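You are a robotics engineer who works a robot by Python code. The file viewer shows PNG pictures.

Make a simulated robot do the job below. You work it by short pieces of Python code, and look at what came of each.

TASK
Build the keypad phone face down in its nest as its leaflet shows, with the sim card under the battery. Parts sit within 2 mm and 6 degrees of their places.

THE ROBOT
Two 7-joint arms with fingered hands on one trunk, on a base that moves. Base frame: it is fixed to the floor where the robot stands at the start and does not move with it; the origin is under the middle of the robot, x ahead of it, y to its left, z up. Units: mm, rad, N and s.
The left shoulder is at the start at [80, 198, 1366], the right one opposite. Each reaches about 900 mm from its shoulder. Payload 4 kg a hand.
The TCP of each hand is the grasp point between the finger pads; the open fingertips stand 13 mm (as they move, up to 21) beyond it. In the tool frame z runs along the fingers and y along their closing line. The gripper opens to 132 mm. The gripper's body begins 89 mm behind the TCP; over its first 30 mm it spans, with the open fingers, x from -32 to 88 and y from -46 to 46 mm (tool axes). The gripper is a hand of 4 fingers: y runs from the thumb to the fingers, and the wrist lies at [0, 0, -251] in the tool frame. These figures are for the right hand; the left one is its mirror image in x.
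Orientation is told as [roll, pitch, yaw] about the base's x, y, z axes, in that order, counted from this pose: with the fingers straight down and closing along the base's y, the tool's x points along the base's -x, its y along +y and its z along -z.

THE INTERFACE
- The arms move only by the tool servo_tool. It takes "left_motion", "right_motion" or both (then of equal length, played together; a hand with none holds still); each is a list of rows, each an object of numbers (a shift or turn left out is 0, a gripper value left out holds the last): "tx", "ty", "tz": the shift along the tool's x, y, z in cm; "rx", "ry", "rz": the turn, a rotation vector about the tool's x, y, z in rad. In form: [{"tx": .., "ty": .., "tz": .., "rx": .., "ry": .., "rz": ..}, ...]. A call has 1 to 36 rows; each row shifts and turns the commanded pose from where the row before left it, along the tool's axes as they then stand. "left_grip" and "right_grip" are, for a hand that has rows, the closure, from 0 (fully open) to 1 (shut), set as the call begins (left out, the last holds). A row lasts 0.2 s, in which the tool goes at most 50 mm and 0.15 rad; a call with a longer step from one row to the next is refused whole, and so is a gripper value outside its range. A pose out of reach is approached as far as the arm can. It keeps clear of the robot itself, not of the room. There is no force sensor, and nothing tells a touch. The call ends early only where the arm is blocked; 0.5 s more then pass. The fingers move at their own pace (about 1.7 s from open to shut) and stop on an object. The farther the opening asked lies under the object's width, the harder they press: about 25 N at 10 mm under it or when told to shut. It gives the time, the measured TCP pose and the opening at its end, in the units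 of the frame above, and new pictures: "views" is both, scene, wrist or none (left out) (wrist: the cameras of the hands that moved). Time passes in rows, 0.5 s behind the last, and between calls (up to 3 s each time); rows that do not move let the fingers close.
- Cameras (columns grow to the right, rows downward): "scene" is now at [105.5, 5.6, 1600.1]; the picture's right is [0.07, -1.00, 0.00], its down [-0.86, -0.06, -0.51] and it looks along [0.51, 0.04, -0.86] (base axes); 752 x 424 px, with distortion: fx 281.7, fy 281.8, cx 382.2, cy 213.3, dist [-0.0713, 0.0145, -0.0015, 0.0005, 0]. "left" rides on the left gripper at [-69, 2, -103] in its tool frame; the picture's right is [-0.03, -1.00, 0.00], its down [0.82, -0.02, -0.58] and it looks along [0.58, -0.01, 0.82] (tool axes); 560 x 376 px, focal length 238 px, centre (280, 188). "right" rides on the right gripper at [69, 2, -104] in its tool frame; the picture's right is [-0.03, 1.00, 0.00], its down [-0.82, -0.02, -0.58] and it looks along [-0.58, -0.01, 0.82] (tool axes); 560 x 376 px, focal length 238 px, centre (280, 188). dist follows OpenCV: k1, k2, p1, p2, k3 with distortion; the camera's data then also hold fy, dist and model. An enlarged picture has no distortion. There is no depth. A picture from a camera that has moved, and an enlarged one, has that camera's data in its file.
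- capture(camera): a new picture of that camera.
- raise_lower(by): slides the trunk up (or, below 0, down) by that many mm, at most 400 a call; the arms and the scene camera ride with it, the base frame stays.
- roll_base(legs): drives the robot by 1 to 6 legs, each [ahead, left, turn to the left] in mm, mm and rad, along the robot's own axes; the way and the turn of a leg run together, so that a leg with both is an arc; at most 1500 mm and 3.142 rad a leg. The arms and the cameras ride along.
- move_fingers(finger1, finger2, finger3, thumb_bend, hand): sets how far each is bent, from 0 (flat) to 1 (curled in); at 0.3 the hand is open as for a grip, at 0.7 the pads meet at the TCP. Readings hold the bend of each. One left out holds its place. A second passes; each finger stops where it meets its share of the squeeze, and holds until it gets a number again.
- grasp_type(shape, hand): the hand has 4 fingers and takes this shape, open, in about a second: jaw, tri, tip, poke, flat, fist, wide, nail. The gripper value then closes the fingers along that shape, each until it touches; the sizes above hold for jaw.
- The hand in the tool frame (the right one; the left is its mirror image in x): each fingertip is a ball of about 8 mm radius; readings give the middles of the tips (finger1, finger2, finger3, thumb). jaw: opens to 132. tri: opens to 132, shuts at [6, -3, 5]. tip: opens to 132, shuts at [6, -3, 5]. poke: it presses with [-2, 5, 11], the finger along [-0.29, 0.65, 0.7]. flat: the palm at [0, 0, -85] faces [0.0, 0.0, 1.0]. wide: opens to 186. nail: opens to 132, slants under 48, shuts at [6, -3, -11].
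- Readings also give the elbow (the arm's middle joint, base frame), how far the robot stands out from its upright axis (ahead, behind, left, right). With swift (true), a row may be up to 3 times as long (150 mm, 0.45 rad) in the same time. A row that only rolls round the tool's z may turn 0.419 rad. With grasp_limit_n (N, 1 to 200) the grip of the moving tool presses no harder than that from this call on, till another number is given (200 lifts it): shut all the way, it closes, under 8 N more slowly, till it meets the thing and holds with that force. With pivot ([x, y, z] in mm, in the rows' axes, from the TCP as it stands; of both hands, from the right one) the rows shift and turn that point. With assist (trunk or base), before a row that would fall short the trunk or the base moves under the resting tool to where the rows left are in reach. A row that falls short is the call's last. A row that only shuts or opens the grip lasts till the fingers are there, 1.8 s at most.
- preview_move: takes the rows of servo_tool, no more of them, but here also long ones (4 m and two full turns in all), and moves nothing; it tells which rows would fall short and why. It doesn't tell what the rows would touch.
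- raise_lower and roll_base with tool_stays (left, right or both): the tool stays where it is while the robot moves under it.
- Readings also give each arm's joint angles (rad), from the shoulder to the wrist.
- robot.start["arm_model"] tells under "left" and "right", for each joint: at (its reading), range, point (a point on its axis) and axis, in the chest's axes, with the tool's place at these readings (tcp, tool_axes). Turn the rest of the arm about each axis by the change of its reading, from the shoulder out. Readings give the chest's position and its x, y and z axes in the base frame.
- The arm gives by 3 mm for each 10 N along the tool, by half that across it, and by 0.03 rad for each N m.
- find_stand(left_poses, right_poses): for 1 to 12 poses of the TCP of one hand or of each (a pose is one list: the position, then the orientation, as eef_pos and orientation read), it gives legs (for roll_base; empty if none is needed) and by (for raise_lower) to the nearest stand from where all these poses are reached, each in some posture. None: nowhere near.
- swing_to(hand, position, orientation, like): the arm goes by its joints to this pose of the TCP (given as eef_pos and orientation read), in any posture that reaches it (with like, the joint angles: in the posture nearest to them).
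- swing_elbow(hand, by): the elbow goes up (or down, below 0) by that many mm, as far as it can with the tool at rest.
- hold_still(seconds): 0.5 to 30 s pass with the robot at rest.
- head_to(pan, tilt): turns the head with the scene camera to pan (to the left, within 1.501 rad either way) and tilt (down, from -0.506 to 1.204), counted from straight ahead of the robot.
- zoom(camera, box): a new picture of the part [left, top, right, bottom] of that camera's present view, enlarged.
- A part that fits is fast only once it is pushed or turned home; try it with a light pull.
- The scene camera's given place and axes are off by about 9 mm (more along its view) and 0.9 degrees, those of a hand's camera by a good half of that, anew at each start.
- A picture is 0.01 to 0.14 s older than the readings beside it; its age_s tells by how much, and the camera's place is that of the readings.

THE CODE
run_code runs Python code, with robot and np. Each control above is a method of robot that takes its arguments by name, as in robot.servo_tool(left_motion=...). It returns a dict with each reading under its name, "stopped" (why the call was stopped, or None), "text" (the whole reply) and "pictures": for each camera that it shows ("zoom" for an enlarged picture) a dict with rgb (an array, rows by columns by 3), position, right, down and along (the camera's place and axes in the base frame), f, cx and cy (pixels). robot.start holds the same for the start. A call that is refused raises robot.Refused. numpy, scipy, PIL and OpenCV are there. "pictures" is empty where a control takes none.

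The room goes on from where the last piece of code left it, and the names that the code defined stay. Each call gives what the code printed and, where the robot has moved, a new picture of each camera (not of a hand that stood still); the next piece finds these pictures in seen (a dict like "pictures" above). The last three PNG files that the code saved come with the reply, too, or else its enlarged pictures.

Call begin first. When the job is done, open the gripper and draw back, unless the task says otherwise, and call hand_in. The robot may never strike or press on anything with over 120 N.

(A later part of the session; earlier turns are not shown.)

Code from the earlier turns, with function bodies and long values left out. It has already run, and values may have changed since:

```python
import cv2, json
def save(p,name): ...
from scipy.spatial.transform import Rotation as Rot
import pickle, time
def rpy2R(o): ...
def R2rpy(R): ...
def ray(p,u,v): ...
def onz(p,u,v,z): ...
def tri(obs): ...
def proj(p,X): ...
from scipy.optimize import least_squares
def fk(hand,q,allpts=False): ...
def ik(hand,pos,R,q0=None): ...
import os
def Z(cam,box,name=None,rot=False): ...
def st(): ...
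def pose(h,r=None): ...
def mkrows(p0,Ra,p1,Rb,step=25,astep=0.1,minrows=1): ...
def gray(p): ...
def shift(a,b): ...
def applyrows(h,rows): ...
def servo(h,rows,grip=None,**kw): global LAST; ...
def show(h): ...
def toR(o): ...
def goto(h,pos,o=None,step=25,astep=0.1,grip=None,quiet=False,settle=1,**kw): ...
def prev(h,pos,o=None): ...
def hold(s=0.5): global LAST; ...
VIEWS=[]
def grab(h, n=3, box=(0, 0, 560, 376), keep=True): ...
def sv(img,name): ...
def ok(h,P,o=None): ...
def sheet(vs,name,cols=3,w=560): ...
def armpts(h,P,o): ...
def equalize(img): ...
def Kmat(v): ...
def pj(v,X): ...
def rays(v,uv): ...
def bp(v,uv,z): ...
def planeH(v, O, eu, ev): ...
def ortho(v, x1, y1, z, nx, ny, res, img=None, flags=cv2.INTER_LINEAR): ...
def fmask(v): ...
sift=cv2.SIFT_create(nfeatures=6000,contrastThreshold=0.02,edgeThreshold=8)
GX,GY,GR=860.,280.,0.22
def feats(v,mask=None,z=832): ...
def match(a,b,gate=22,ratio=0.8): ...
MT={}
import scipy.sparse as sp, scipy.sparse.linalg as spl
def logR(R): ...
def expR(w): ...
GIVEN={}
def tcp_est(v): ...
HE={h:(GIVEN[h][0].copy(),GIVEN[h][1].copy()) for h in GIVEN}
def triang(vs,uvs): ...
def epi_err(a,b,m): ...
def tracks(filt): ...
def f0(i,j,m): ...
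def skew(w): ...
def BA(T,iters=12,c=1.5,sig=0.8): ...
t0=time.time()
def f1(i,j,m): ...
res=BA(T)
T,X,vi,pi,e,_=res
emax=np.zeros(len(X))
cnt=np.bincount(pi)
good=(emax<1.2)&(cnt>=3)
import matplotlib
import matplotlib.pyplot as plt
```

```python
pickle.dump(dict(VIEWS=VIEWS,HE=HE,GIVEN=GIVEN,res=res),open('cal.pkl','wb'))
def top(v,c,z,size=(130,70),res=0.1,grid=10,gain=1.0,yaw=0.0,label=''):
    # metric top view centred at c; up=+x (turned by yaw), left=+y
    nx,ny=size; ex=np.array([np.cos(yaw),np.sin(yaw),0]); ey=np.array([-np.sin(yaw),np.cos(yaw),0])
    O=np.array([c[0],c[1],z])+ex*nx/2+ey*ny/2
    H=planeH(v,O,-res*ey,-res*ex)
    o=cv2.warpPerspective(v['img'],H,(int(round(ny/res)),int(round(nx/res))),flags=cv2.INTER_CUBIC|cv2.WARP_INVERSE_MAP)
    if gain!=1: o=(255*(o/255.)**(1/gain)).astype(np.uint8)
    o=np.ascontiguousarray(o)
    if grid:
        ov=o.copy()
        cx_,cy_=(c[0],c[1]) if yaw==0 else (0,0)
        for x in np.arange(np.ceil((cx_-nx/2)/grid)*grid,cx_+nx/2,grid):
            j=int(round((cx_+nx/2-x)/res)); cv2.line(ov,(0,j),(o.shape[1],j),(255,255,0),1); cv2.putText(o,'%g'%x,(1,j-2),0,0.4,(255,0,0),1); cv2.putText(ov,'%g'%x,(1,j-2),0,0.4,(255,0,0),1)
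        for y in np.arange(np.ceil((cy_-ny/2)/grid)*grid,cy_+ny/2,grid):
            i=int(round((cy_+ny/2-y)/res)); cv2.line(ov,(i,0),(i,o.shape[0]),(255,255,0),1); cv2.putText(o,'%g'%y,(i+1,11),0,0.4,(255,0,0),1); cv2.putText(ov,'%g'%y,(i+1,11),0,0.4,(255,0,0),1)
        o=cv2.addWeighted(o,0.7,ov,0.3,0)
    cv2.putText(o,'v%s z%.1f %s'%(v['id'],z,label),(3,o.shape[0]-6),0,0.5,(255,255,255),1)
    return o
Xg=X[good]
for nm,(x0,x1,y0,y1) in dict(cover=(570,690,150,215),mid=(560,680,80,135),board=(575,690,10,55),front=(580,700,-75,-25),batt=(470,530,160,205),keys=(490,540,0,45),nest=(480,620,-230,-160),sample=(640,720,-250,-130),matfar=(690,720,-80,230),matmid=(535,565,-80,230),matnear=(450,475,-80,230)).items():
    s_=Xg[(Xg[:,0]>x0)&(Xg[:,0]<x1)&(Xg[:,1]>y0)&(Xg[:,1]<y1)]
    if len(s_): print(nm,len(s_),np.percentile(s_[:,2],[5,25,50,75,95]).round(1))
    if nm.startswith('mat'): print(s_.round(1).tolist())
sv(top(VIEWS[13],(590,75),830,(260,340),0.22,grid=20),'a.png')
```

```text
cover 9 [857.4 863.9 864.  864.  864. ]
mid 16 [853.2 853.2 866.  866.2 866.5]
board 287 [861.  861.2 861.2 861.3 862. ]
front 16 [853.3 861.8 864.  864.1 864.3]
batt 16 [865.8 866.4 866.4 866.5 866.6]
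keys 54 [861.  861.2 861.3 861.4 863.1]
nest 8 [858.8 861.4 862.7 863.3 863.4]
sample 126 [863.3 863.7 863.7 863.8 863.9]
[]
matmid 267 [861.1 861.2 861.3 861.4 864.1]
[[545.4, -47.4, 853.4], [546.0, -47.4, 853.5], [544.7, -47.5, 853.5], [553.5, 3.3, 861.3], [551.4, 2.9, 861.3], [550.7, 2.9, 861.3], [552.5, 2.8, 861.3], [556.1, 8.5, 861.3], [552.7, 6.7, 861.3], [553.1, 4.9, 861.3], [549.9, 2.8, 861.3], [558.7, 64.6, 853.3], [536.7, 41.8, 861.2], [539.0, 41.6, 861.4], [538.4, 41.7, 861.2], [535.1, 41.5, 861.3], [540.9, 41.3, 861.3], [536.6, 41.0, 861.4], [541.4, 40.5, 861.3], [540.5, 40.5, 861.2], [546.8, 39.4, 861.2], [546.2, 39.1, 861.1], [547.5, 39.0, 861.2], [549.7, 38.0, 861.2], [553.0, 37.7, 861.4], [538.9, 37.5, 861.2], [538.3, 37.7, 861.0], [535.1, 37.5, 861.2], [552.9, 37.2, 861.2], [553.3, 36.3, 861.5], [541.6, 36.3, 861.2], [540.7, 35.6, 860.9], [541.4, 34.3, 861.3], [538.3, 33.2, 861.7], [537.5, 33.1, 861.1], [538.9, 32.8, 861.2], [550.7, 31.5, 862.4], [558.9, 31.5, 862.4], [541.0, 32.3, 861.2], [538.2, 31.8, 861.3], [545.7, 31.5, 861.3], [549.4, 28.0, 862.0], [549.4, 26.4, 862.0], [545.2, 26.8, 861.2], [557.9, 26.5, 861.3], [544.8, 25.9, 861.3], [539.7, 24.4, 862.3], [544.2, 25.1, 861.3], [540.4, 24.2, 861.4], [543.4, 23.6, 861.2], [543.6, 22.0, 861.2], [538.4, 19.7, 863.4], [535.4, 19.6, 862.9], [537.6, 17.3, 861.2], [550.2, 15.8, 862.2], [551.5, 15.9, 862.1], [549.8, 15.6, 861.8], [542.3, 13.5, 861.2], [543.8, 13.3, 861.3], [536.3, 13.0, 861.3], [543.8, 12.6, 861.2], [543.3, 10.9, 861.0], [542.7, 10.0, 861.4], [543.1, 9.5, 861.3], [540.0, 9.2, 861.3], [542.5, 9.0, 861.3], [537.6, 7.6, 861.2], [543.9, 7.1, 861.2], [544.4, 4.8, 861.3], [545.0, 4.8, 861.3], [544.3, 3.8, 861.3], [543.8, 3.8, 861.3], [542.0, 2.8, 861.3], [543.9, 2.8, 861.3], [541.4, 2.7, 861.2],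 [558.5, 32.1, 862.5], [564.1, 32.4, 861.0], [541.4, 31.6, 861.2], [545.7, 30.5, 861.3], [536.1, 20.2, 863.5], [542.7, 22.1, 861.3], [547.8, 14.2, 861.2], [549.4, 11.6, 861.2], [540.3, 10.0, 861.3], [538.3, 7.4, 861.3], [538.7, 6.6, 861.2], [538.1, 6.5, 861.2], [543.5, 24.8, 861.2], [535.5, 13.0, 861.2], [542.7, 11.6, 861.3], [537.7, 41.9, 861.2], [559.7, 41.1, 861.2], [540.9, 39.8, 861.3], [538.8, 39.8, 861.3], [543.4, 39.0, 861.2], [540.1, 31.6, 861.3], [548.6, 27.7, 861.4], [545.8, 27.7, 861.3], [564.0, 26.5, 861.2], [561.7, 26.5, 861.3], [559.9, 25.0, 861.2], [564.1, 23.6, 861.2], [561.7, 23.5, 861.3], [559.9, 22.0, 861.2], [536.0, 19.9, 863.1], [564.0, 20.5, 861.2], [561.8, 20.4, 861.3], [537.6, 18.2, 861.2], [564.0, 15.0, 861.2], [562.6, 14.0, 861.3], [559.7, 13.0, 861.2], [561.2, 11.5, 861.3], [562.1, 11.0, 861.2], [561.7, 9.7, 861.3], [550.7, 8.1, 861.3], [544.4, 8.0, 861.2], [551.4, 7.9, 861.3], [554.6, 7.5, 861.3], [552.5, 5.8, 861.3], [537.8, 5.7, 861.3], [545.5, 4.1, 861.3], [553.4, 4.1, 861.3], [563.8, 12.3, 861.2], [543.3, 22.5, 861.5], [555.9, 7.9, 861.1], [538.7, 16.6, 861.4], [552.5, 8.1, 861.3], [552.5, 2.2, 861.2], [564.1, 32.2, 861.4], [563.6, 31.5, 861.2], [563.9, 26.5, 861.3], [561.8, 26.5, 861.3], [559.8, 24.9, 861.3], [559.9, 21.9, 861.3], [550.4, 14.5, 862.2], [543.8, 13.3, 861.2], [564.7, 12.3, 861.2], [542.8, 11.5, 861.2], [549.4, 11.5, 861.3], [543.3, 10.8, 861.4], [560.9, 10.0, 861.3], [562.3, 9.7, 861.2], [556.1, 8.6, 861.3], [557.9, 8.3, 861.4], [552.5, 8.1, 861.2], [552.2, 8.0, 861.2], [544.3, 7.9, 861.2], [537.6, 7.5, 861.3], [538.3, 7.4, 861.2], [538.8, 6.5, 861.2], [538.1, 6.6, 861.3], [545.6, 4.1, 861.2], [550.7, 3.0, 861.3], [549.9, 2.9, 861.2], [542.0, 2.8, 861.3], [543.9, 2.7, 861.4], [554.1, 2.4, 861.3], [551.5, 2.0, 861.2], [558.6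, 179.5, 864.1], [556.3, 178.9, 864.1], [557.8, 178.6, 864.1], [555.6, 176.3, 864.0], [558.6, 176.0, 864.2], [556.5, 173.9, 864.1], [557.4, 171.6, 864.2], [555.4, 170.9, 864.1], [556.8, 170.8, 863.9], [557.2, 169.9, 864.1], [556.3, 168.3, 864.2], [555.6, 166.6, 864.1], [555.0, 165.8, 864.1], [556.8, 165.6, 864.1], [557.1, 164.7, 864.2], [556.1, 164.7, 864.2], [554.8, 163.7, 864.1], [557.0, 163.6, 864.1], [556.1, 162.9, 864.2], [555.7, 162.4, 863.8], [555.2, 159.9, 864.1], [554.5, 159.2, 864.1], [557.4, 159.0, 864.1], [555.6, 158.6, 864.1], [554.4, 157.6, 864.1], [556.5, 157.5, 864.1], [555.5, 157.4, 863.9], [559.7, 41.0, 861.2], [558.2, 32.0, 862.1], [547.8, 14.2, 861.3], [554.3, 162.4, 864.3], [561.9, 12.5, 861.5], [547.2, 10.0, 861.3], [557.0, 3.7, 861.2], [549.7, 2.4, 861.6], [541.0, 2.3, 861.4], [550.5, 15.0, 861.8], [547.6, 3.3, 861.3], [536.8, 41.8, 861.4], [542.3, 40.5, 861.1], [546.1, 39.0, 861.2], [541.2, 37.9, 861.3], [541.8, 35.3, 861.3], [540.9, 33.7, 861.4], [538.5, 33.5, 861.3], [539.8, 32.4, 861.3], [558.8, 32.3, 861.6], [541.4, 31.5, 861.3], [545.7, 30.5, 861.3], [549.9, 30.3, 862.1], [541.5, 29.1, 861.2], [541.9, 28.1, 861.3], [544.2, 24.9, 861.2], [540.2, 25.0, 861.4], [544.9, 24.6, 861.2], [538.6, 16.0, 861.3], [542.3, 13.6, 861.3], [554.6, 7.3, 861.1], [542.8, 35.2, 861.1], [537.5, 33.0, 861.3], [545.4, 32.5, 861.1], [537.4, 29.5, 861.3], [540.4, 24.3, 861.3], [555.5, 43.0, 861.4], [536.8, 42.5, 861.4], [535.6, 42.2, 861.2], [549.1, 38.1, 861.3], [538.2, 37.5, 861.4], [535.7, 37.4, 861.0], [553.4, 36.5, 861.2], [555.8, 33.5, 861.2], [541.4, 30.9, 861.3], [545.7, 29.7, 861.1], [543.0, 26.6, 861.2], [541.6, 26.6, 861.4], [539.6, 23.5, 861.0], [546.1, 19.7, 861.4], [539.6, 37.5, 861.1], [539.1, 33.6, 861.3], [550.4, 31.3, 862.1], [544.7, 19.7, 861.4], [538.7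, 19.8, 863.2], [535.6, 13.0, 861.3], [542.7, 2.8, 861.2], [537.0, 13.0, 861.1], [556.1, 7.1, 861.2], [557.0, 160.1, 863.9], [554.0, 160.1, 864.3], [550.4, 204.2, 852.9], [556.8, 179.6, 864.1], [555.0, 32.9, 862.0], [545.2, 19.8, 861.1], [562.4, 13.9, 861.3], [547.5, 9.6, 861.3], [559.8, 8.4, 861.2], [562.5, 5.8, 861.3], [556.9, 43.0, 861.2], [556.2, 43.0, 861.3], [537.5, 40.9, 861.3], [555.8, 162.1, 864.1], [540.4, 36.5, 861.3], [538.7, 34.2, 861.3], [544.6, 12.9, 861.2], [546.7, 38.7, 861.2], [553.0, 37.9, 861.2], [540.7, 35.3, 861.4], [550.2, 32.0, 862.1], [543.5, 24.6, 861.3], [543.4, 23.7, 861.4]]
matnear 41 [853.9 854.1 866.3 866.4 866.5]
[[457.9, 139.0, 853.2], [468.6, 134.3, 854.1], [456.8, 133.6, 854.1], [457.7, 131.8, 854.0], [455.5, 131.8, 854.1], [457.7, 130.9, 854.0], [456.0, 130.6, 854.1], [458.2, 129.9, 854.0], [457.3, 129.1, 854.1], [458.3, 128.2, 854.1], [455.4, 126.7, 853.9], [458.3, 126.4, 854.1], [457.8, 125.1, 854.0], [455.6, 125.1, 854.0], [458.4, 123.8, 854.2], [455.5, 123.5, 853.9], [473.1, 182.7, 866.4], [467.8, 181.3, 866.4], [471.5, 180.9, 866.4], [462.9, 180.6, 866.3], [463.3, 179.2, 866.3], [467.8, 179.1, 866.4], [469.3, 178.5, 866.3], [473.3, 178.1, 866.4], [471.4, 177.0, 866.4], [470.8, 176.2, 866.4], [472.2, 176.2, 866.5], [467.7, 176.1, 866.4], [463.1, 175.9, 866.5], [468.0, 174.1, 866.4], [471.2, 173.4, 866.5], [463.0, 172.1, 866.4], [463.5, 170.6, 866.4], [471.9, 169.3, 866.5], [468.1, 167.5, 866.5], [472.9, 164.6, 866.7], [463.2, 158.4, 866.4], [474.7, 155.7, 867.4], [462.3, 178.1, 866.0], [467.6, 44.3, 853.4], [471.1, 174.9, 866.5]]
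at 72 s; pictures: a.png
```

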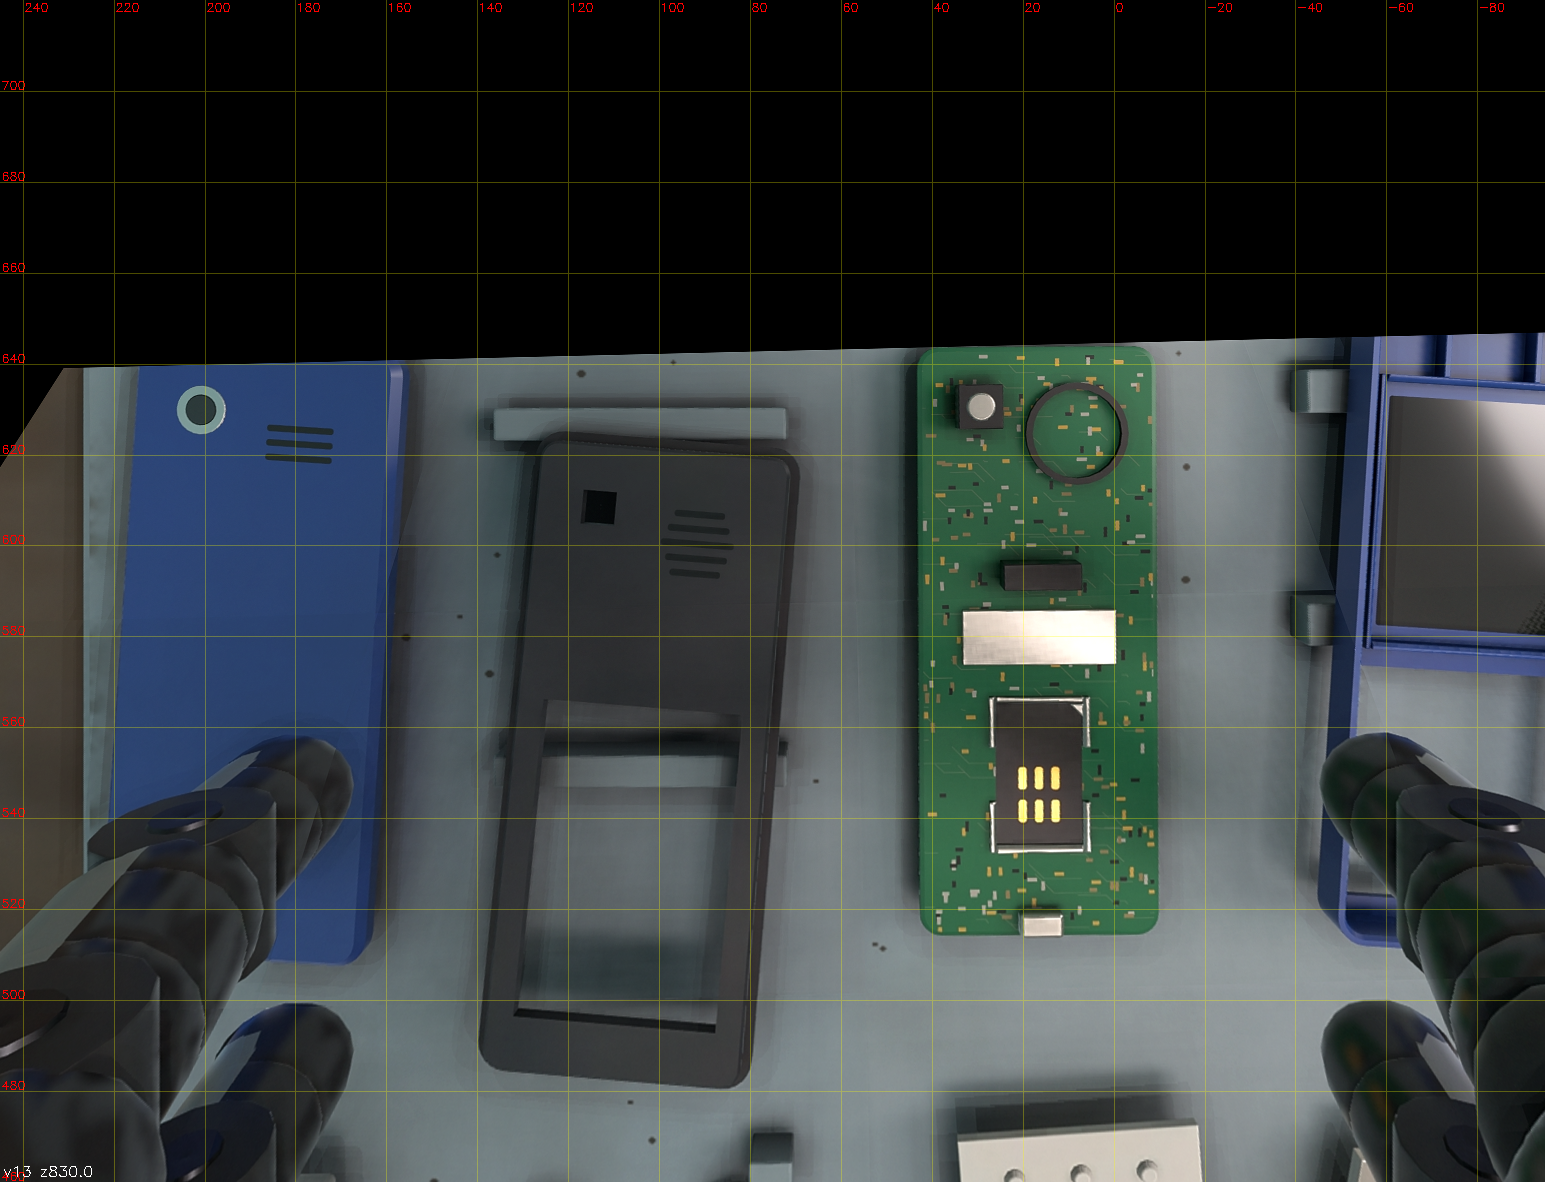

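```python
ims=[top(VIEWS[i],(595,-62),862,(130,66),0.11,gain=1.5) for i in (4,21,24)]
sv(np.hstack(ims),'a.png')
def crop(v,P,rad=70,scale=1,gain=1.3):
    P=np.array(P,float); u=pj(v,P)[0]; d=(P-v['t'])@v['R'][:,2]; r=int(rad*v['K'][0]/d)
    im=v['img'][max(0,int(u[1])-r):int(u[1])+r,max(0,int(u[0])-r):int(u[0])+r]
    im=(255*(im/255.)**(1/gain)).astype(np.uint8)
    return cv2.resize(im,None,fx=scale,fy=scale,interpolation=cv2.INTER_CUBIC)
sv(crop(VIEWS[21],(595,-62,860),70,1.5),'b.png')
```

```text
at 72 s; pictures: a.png, b.png
```

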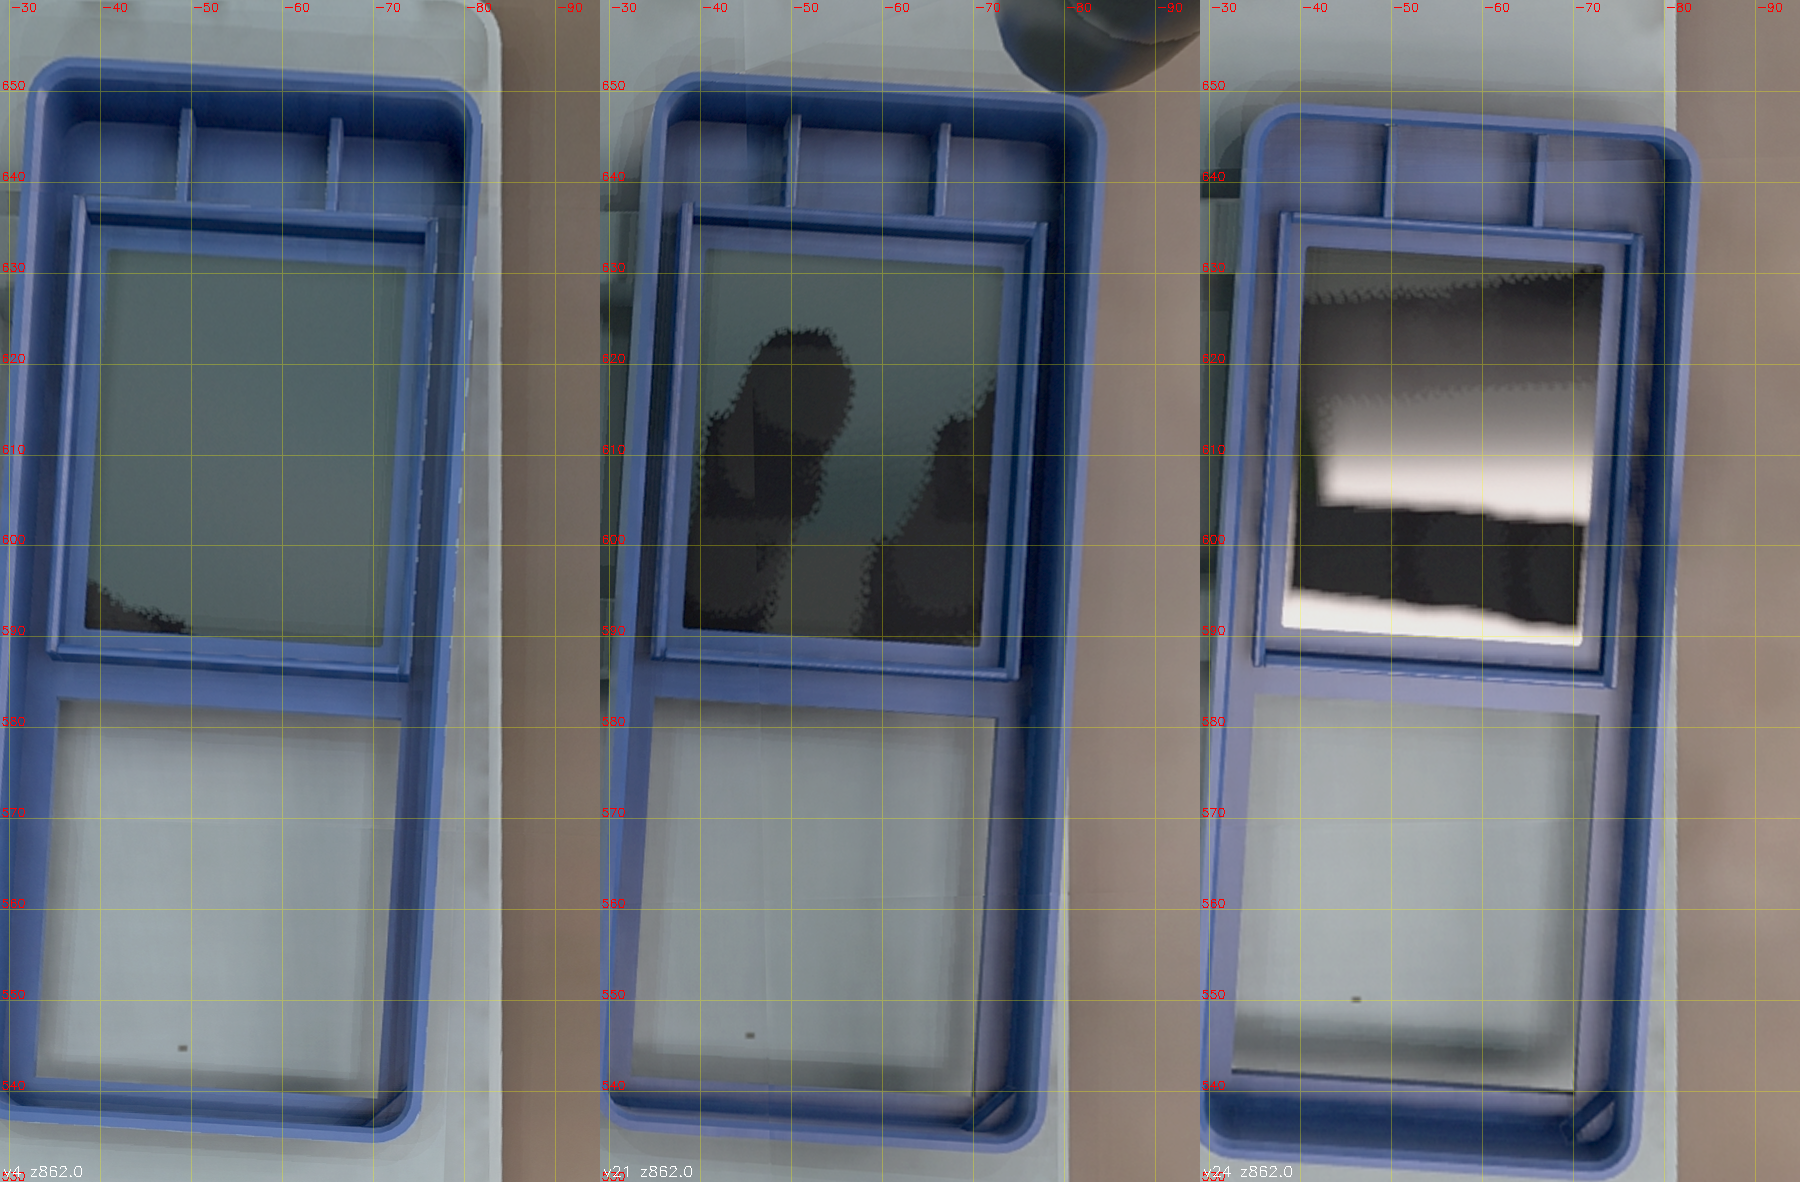

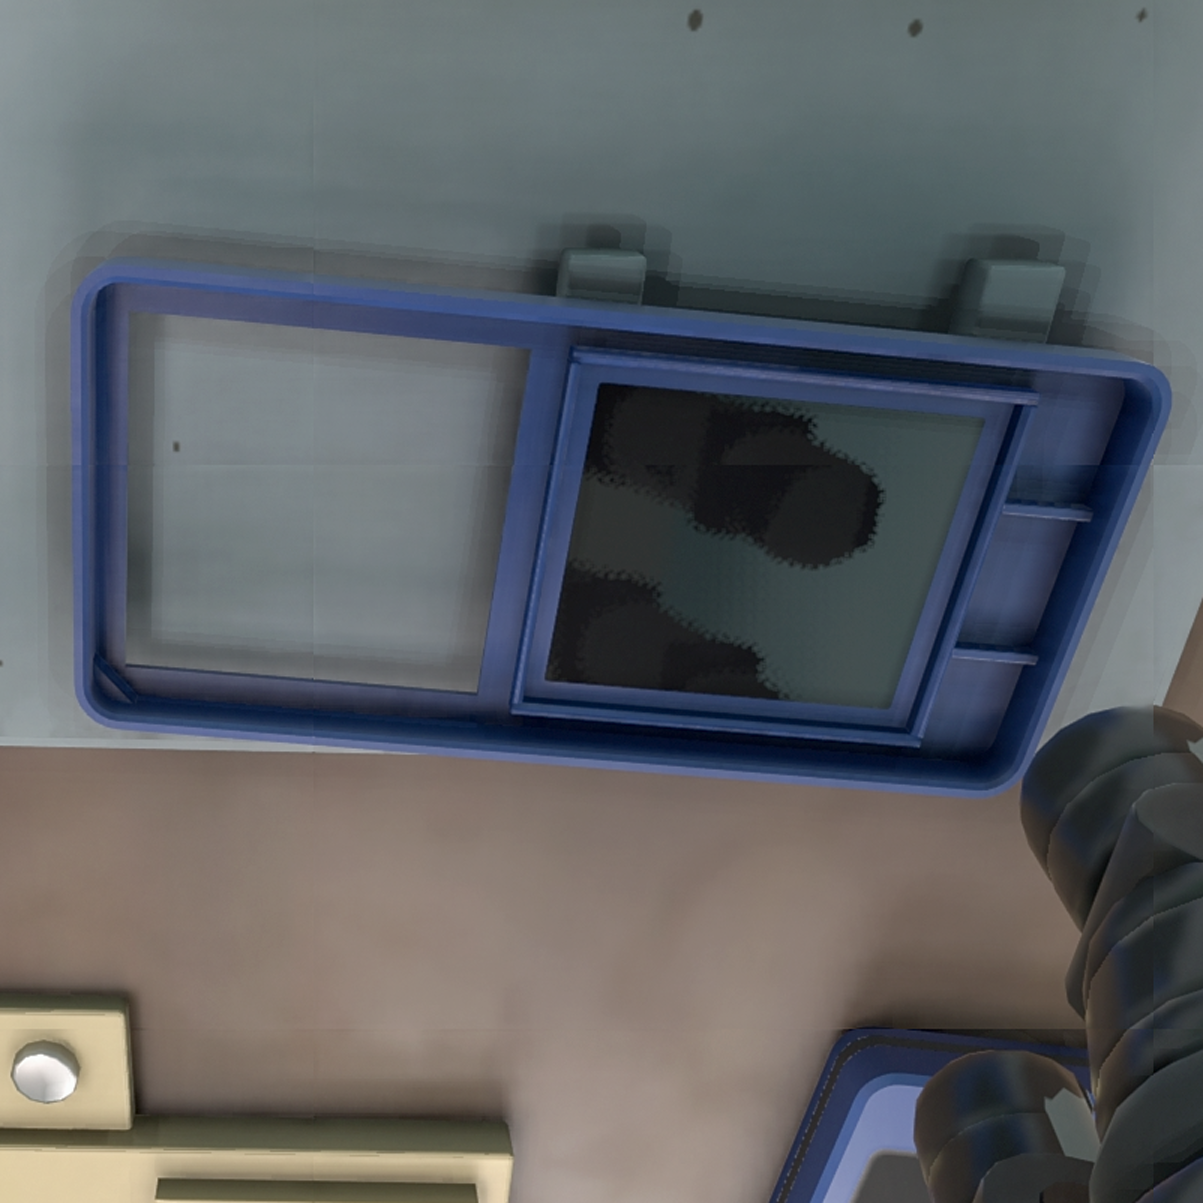

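```python
PAN=[]
def panels(specs,name,cols=99):
    # specs: list of dict(v,c,z,size,res,...) ; remembers the mapping
    PAN.clear(); ims=[]
    for s_ in specs:
        s_=dict(s_); v=s_.pop('v'); v=VIEWS[v] if isinstance(v,int) else v
        o=top(v,**s_); ims.append(o); PAN.append((v,s_,o.shape))
    rows=[]
    while len(ims)>cols and len(ims)%cols: ims.append(ims[0]*0)
    for i in range(0,len(ims),cols): rows.append(np.hstack(ims[i:i+cols]))
    panels.cols=min(cols,len(ims)); sv(np.vstack(rows),name)
def pp(u,w):
    h_,w_=PAN[0][2][:2]; k=int(w//h_)*panels.cols+int(u//w_); v,s_,_=PAN[k]; u%=w_; w%=h_
    yaw=s_.get('yaw',0); ex=np.array([np.cos(yaw),np.sin(yaw),0]); ey=np.array([-np.sin(yaw),np.cos(yaw),0]); nx,ny=s_['size']; r=s_['res']
    return v,np.array([*s_['c'][:2],s_['z']])+ex*(nx/2-w*r)+ey*(ny/2-u*r)
def tp(*uvs):
    o=[pp(*uv) for uv in uvs]; vs=[a for a,_ in o]; us=[pj(a,P)[0] for a,P in o]; X=triang(vs,us)
    return X.round(2),[round(float(np.linalg.norm(np.cross(X-a['t'],rays(a,u)[0]))),2) for a,u in zip(vs,us)]
panels([dict(v=i,c=(528,-186),z=860,size=(160,90),res=0.14,gain=1.0) for i in (1,23,22)],'a.png')
```

```text
at 72 s; pictures: a.png
```

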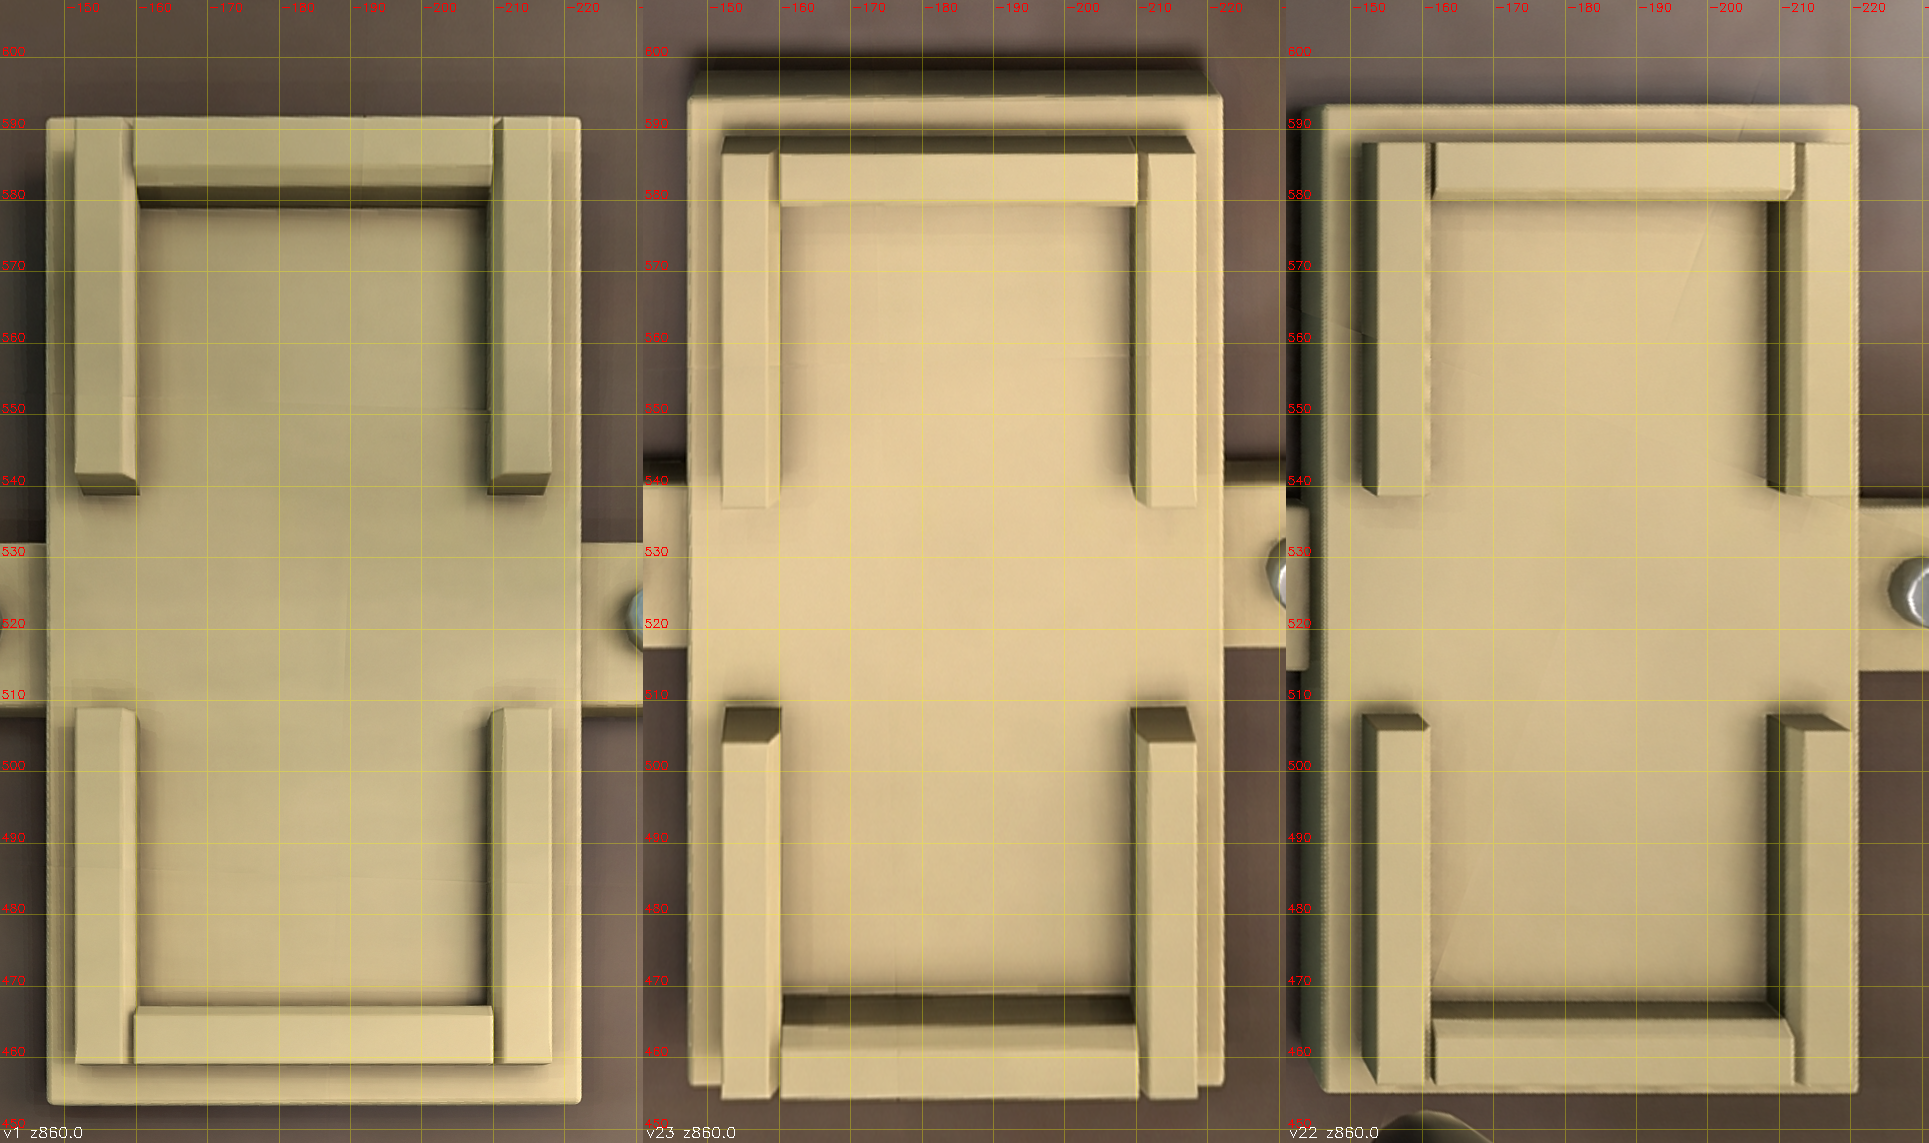

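```python
print(tp((581,1103),(1223,1084),(1858,1092)),tp((48,1103),(689,1084),(1326,1092)),tp((581,118),(1222,96),(1858,106)))
print('wall top',tp((75,473),(722,506),(1378,495)),tp((551,473),(1196,506),(1850,494)),tp((551,708),(1196,741),(1850,731)),tp((75,708),(722,741),(1378,730)))
print('chamfer top',tp((505,473),(1150,506),(1804,494)),tp((505,708),(1149,741),(1804,731)))
print('floor',tp((487,207),(1767,200)),tp((487,716),(1131,707),(1767,714)))
from scipy.ndimage import map_coordinates, gaussian_filter1d
def edge_obs(v,segs,search=1.0,step=1.5,mask=None,minstr=4.,pol=None):
    if 'fimg' not in v: v['fimg']=np.sqrt(v['img'].astype(np.float32)*255)
    I=v['fimg']; out=[]
    for k,(A,B) in enumerate(segs):
        L=np.linalg.norm(B-A); n=max(2,int(L/step)); s=(np.arange(n)+0.5)/n
        P=A+s[:,None]*(B-A); dz=(P-v['t'])@v['R'][:,2]
        if dz.min()<10: continue
        u=pj(v,P); u2=pj(v,P+(B-A)/n*0.4); tg=u2-u; nl=np.linalg.norm(tg,axis=1,keepdims=True); nr=np.stack([tg[:,1],-tg[:,0]],-1)/nl
        ppm=v['K'][0]/dz; r=int(np.ceil(search*ppm.max()))+3; o=np.arange(-r,r+1,dtype=float)
        G=u[:,None,None,:]+nr[:,None,None,:]*o[None,:,None,None]+tg[:,None,None,:]*np.linspace(-1,1,5)[None,None,:,None]
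        ins=(G[...,0].min((1,2))>1)&(G[...,1].min((1,2))>1)&(G[...,0].max((1,2))<I.shape[1]-2)&(G[...,1].max((1,2))<I.shape[0]-2)
        if mask is not None: ins&=mask[np.clip(u[:,1].astype(int),0,I.shape[0]-1),np.clip(u[:,0].astype(int),0,I.shape[1]-1)]>0
        if not ins.any(): continue
        pr=cv2.remap(I,G[...,0].reshape(n,-1).astype(np.float32),G[...,1].reshape(n,-1).astype(np.float32),cv2.INTER_LINEAR).reshape(n,len(o),5,3).mean(2)
        g=np.linalg.norm(gaussian_filter1d(pr,0.9,axis=1,order=1),axis=2)/1.732
        for i in np.where(ins)[0]:
            gi=g[i]; pk=np.where((gi[1:-1]>gi[:-2])&(gi[1:-1]>=gi[2:]))[0]+1; pk=pk[(np.abs(o[pk])<=search*ppm[i]+0.5)&(gi[pk]>minstr*0.4)]
            if not len(pk): continue
            j=pk[np.argmax(gi[pk]*np.exp(-0.7*(o[pk]/(search*ppm[i]))**2))]
            d=o[j]+0.5*(gi[j-1]-gi[j+1])/(gi[j-1]-2*gi[j]+gi[j+1])
            out.append((k,s[i],*(u[i]+d*nr[i]),*nr[i],gi[j],ppm[i]))
    return np.array(out).reshape(-1,8)
def seg_res(v,segs,ob):
    S_=np.array(segs); k=ob[:,0].astype(int); P=S_[k,0]+ob[:,1:2]*(S_[k,1]-S_[k,0])
    return ((pj(v,P)-ob[:,2:4])*ob[:,4:6]).sum(1)/ob[:,7]
def place(segs,p):
    R=Rot.from_euler('xyz',[p.get('roll',0),p.get('pitch',0),p.get('yaw',0)]).as_matrix()
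    return np.array(segs,float)@R.T+np.array([p['x'],p['y'],p['z']])
def rect(L,W,z=0,cx=0,cy=0,r=1.,sides='FNLR'):
    d=dict(F=[(cx+L/2,cy-W/2+r,z),(cx+L/2,cy+W/2-r,z)],N=[(cx-L/2,cy-W/2+r,z),(cx-L/2,cy+W/2-r,z)],L=[(cx-L/2+r,cy+W/2,z),(cx+L/2-r,cy+W/2,z)],R=[(cx-L/2+r,cy-W/2,z),(cx+L/2-r,cy-W/2,z)])
    return [d[s] for s in sides]
def circ(D,z=0,cx=0,cy=0,n=16):
    a=np.linspace(0,2*np.pi,n+1); r=D/2*(1+(np.pi/n)**2/3)
    return [[(cx+r*np.cos(a[i]),cy+r*np.sin(a[i]),z),(cx+r*np.cos(a[i+1]),cy+r*np.sin(a[i+1]),z)] for i in range(n)]
def getmask(v):
    if 'mask' not in v: v['mask']=fmask(v)
    return v['mask']
def fit(vs,model,p,free,searches=(1.5,0.8,0.4,0.3),step=1.5,verbose=True,prior=None):
    vs=[VIEWS[v] if isinstance(v,int) else v for v in vs]; p=dict(p); free=free.split(); p_in=dict(p)
    for k in free: p.setdefault(k,0.); p_in.setdefault(k,0.)
    sc=np.array([0.02 if k in('yaw','roll','pitch') else 1 for k in free])
    for se in searches:
        sg=place(model(p),p); obs=[edge_obs(v,sg,se,step,getmask(v)) for v in vs]
        def f(x):
            q=dict(p); q.update(zip(free,x*sc)); sg=place(model(q),q)
            pr=[(q[k]-p_in[k])/(prior or {}).get(k,30*s_)*0.3 for k,s_ in zip(free,sc)]
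            return np.concatenate([seg_res(v,sg,o) for v,o in zip(vs,obs) if len(o)]+[pr])
        s_=least_squares(f,np.array([p[k] for k in free])/sc,loss='cauchy',f_scale=max(0.07,se/5)); p.update(zip(free,map(float,s_.x*sc)))
    if verbose: print({k:round(p[k],4 if k in('yaw','roll','pitch') else 2) for k in free},'n',len(s_.fun),'med',np.median(np.abs(s_.fun)).round(3),'inl',(np.abs(s_.fun)<0.12).mean().round(2))
    return p
def overlay(vs,segs,name,w=640,pad=8,gain=1.4,cols=3):
    vs=[VIEWS[v] if isinstance(v,int) else v for v in vs]; ims=[]; segs=np.array(segs)
    for v in vs:
        u=pj(v,segs.reshape(-1,3)); c=(u.min(0)+u.max(0))/2; d=(segs.reshape(-1,3).mean(0)-v['t'])@v['R'][:,2]; r=(u.max(0)-u.min(0)).max()/2+pad*v['K'][0]/d; s=w/(2*r)
        M=np.array([[s,0,w/2-s*c[0]],[0,s,w/2-s*c[1]]]); o=cv2.warpAffine(v['img'],M,(w,w),flags=cv2.INTER_CUBIC); o=np.ascontiguousarray((255*(o/255.)**(1/gain)).astype(np.uint8))
        for A,B in segs:
            n=max(2,int(np.linalg.norm(B-A)*v['K'][0]/d*s/9)); 
            for q in pj(v,A+np.linspace(0,1,n)[:,None]*(B-A))@M[:,:2].T+M[:,2]: cv2.circle(o,(int(q[0]*16),int(q[1]*16)),14,(255,0,0),-1,cv2.LINE_AA,4)
        cv2.putText(o,'v%s'%v['id'],(3,15),0,0.5,(255,255,0),1); ims.append(o)
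    cols=min(cols,len(ims))
    while len(ims)%cols: ims.append(ims[0]*0)
    sv(np.vstack([np.hstack(ims[i:i+cols]) for i in range(0,len(ims),cols)]),name)
```

```text
(array([ 453.59, -222.8 ,  858.02]), [0.05, 0.02, 0.07]) (array([ 453.66, -147.23,  858.13]), [0.04, 0.1, 0.1]) (array([ 593.42, -222.8 ,  857.93]), [0.09, 0.16, 0.18])
wall top (array([ 539.71, -152.4 ,  863.22]), [0.1, 0.1, 0.09]) (array([ 539.75, -217.46,  863.1 ]), [0.04, 0.07, 0.08]) (array([ 507.42, -217.41,  863.19]), [0.14, 0.14, 0.23]) (array([ 507.51, -152.4 ,  863.29]), [0.08, 0.11, 0.09])
chamfer top (array([ 539.74, -211.15,  863.09]), [0.04, 0.06, 0.09]) (array([ 507.42, -211.05,  863.21]), [0.15, 0.1, 0.21])
floor (array([ 579.99, -209.3 ,  858.85]), [0.07, 0.07]) (array([ 507.9 , -209.32,  859.05]), [0.22, 0.27, 0.4])
at 72 s; pictures: none, as the robot has not moved
```

```python
def nest_model(p,inner=True):
    s=rect(p['L'],p['W'],0,r=2)
    h=p['h']
    for sy in (1,-1):
        for sx in (1,-1):
            s.append([(sx*17,sy*p['Wo']/2,h),(sx*63,sy*p['Wo']/2,h)])
            s.append([(sx*p['g'],sy*(p['Wc']/2+0.5),h),(sx*p['g'],sy*(p['Wo']/2-0.5),h)])
            if inner:
                s.append([(sx*17,sy*p['Wc']/2,h),(sx*55,sy*p['Wc']/2,h)])
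                s.append([(sx*17,sy*p['Wi']/2,p['hi']),(sx*55,sy*p['Wi']/2,p['hi'])])
    s+=rect(p['Lo'],48,h,sides='FN')
    if inner: s+=rect(p['Lc'],48,h,sides='FN')+rect(p['Li'],48,p['hi'],sides='FN')
    return s
NEST=dict(x=523.55,y=-185.0,z=858.0,yaw=0,L=139.8,W=75.6,h=5.2,Wo=65.1,Lo=129.4,g=16.1,Wc=52.2,Lc=116.4,Wi=49.4,Li=113.4,hi=3.0)
nv_=[0,1,2,3,7,8,9,10,11,21,22,23]
NEST=fit(nv_,nest_model,NEST,'x y z yaw roll pitch L W h Wo Lo g Wc Lc Wi Li hi',searches=(0.7,0.5,0.35,0.3),step=2.5)
overlay([1,22,23],place(nest_model(NEST),NEST),'a.png')
```

```text
{'x': 523.57, 'y': -184.86, 'z': 857.9, 'yaw': 0.0007, 'roll': -0.0005, 'pitch': -0.0002, 'L': 140.23, 'W': 76.03, 'h': 5.47, 'Wo': 65.18, 'Lo': 129.06, 'g': 16.05, 'Wc': 52.75, 'Lc': 115.97, 'Wi': 49.18, 'Li': 113.33, 'hi': 3.99} n 4714 med 0.043 inl 0.76
at 72 s; pictures: a.png
```

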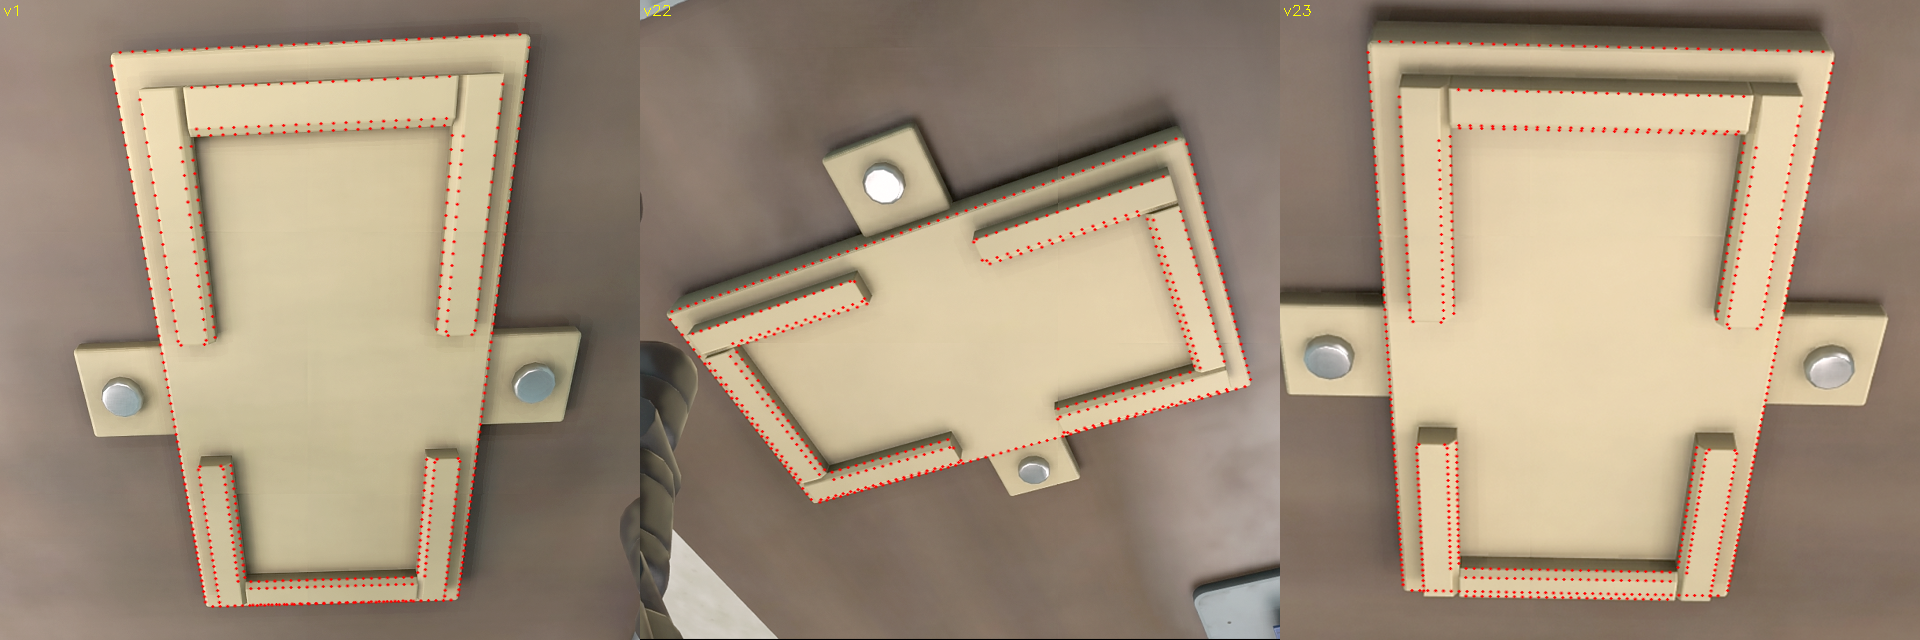

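```python
def shell_model(p):
    s=rect(p['L'],p['W'],p['h'],r=6)+rect(p['Lw'],p['Ww'],0,p['xw'])+rect(p['Lk'],p['Wk'],0,p['xk'],r=4)
    return s
SH=dict(x=591.7,y=-54.9,z=862,yaw=-0.06,L=112,W=48,h=6.5,Lw=41.7,Ww=33,xw=19.1,Lk=41.7,Wk=37.6,xk=-30.5)
sv_=[4,5,6,8,16,19,21,24]
SH=fit(sv_,shell_model,SH,'x y z yaw roll pitch L W h Lw Ww xw Lk Wk xk',searches=(1.2,0.7,0.4,0.3),step=2.5)
overlay([4,21,24,6,16,19],place(shell_model(SH),SH),'a.png')
panels([dict(v=i,c=(SH['x'],SH['y']),yaw=SH['yaw'],z=864.2,size=(124,60),res=0.1,gain=1.7) for i in (4,21,24)],'b.png')
```

```text
{'x': 591.45, 'y': -54.6, 'z': 861.56, 'yaw': -0.0625, 'roll': -0.0021, 'pitch': 0.0002, 'L': 112.26, 'W': 48.15, 'h': 6.78, 'Lw': 42.04, 'Ww': 32.99, 'xw': 19.54, 'Lk': 42.02, 'Wk': 38.12, 'xk': -30.09} n 1622 med 0.024 inl 0.95
at 72 s; pictures: a.png, b.png
```

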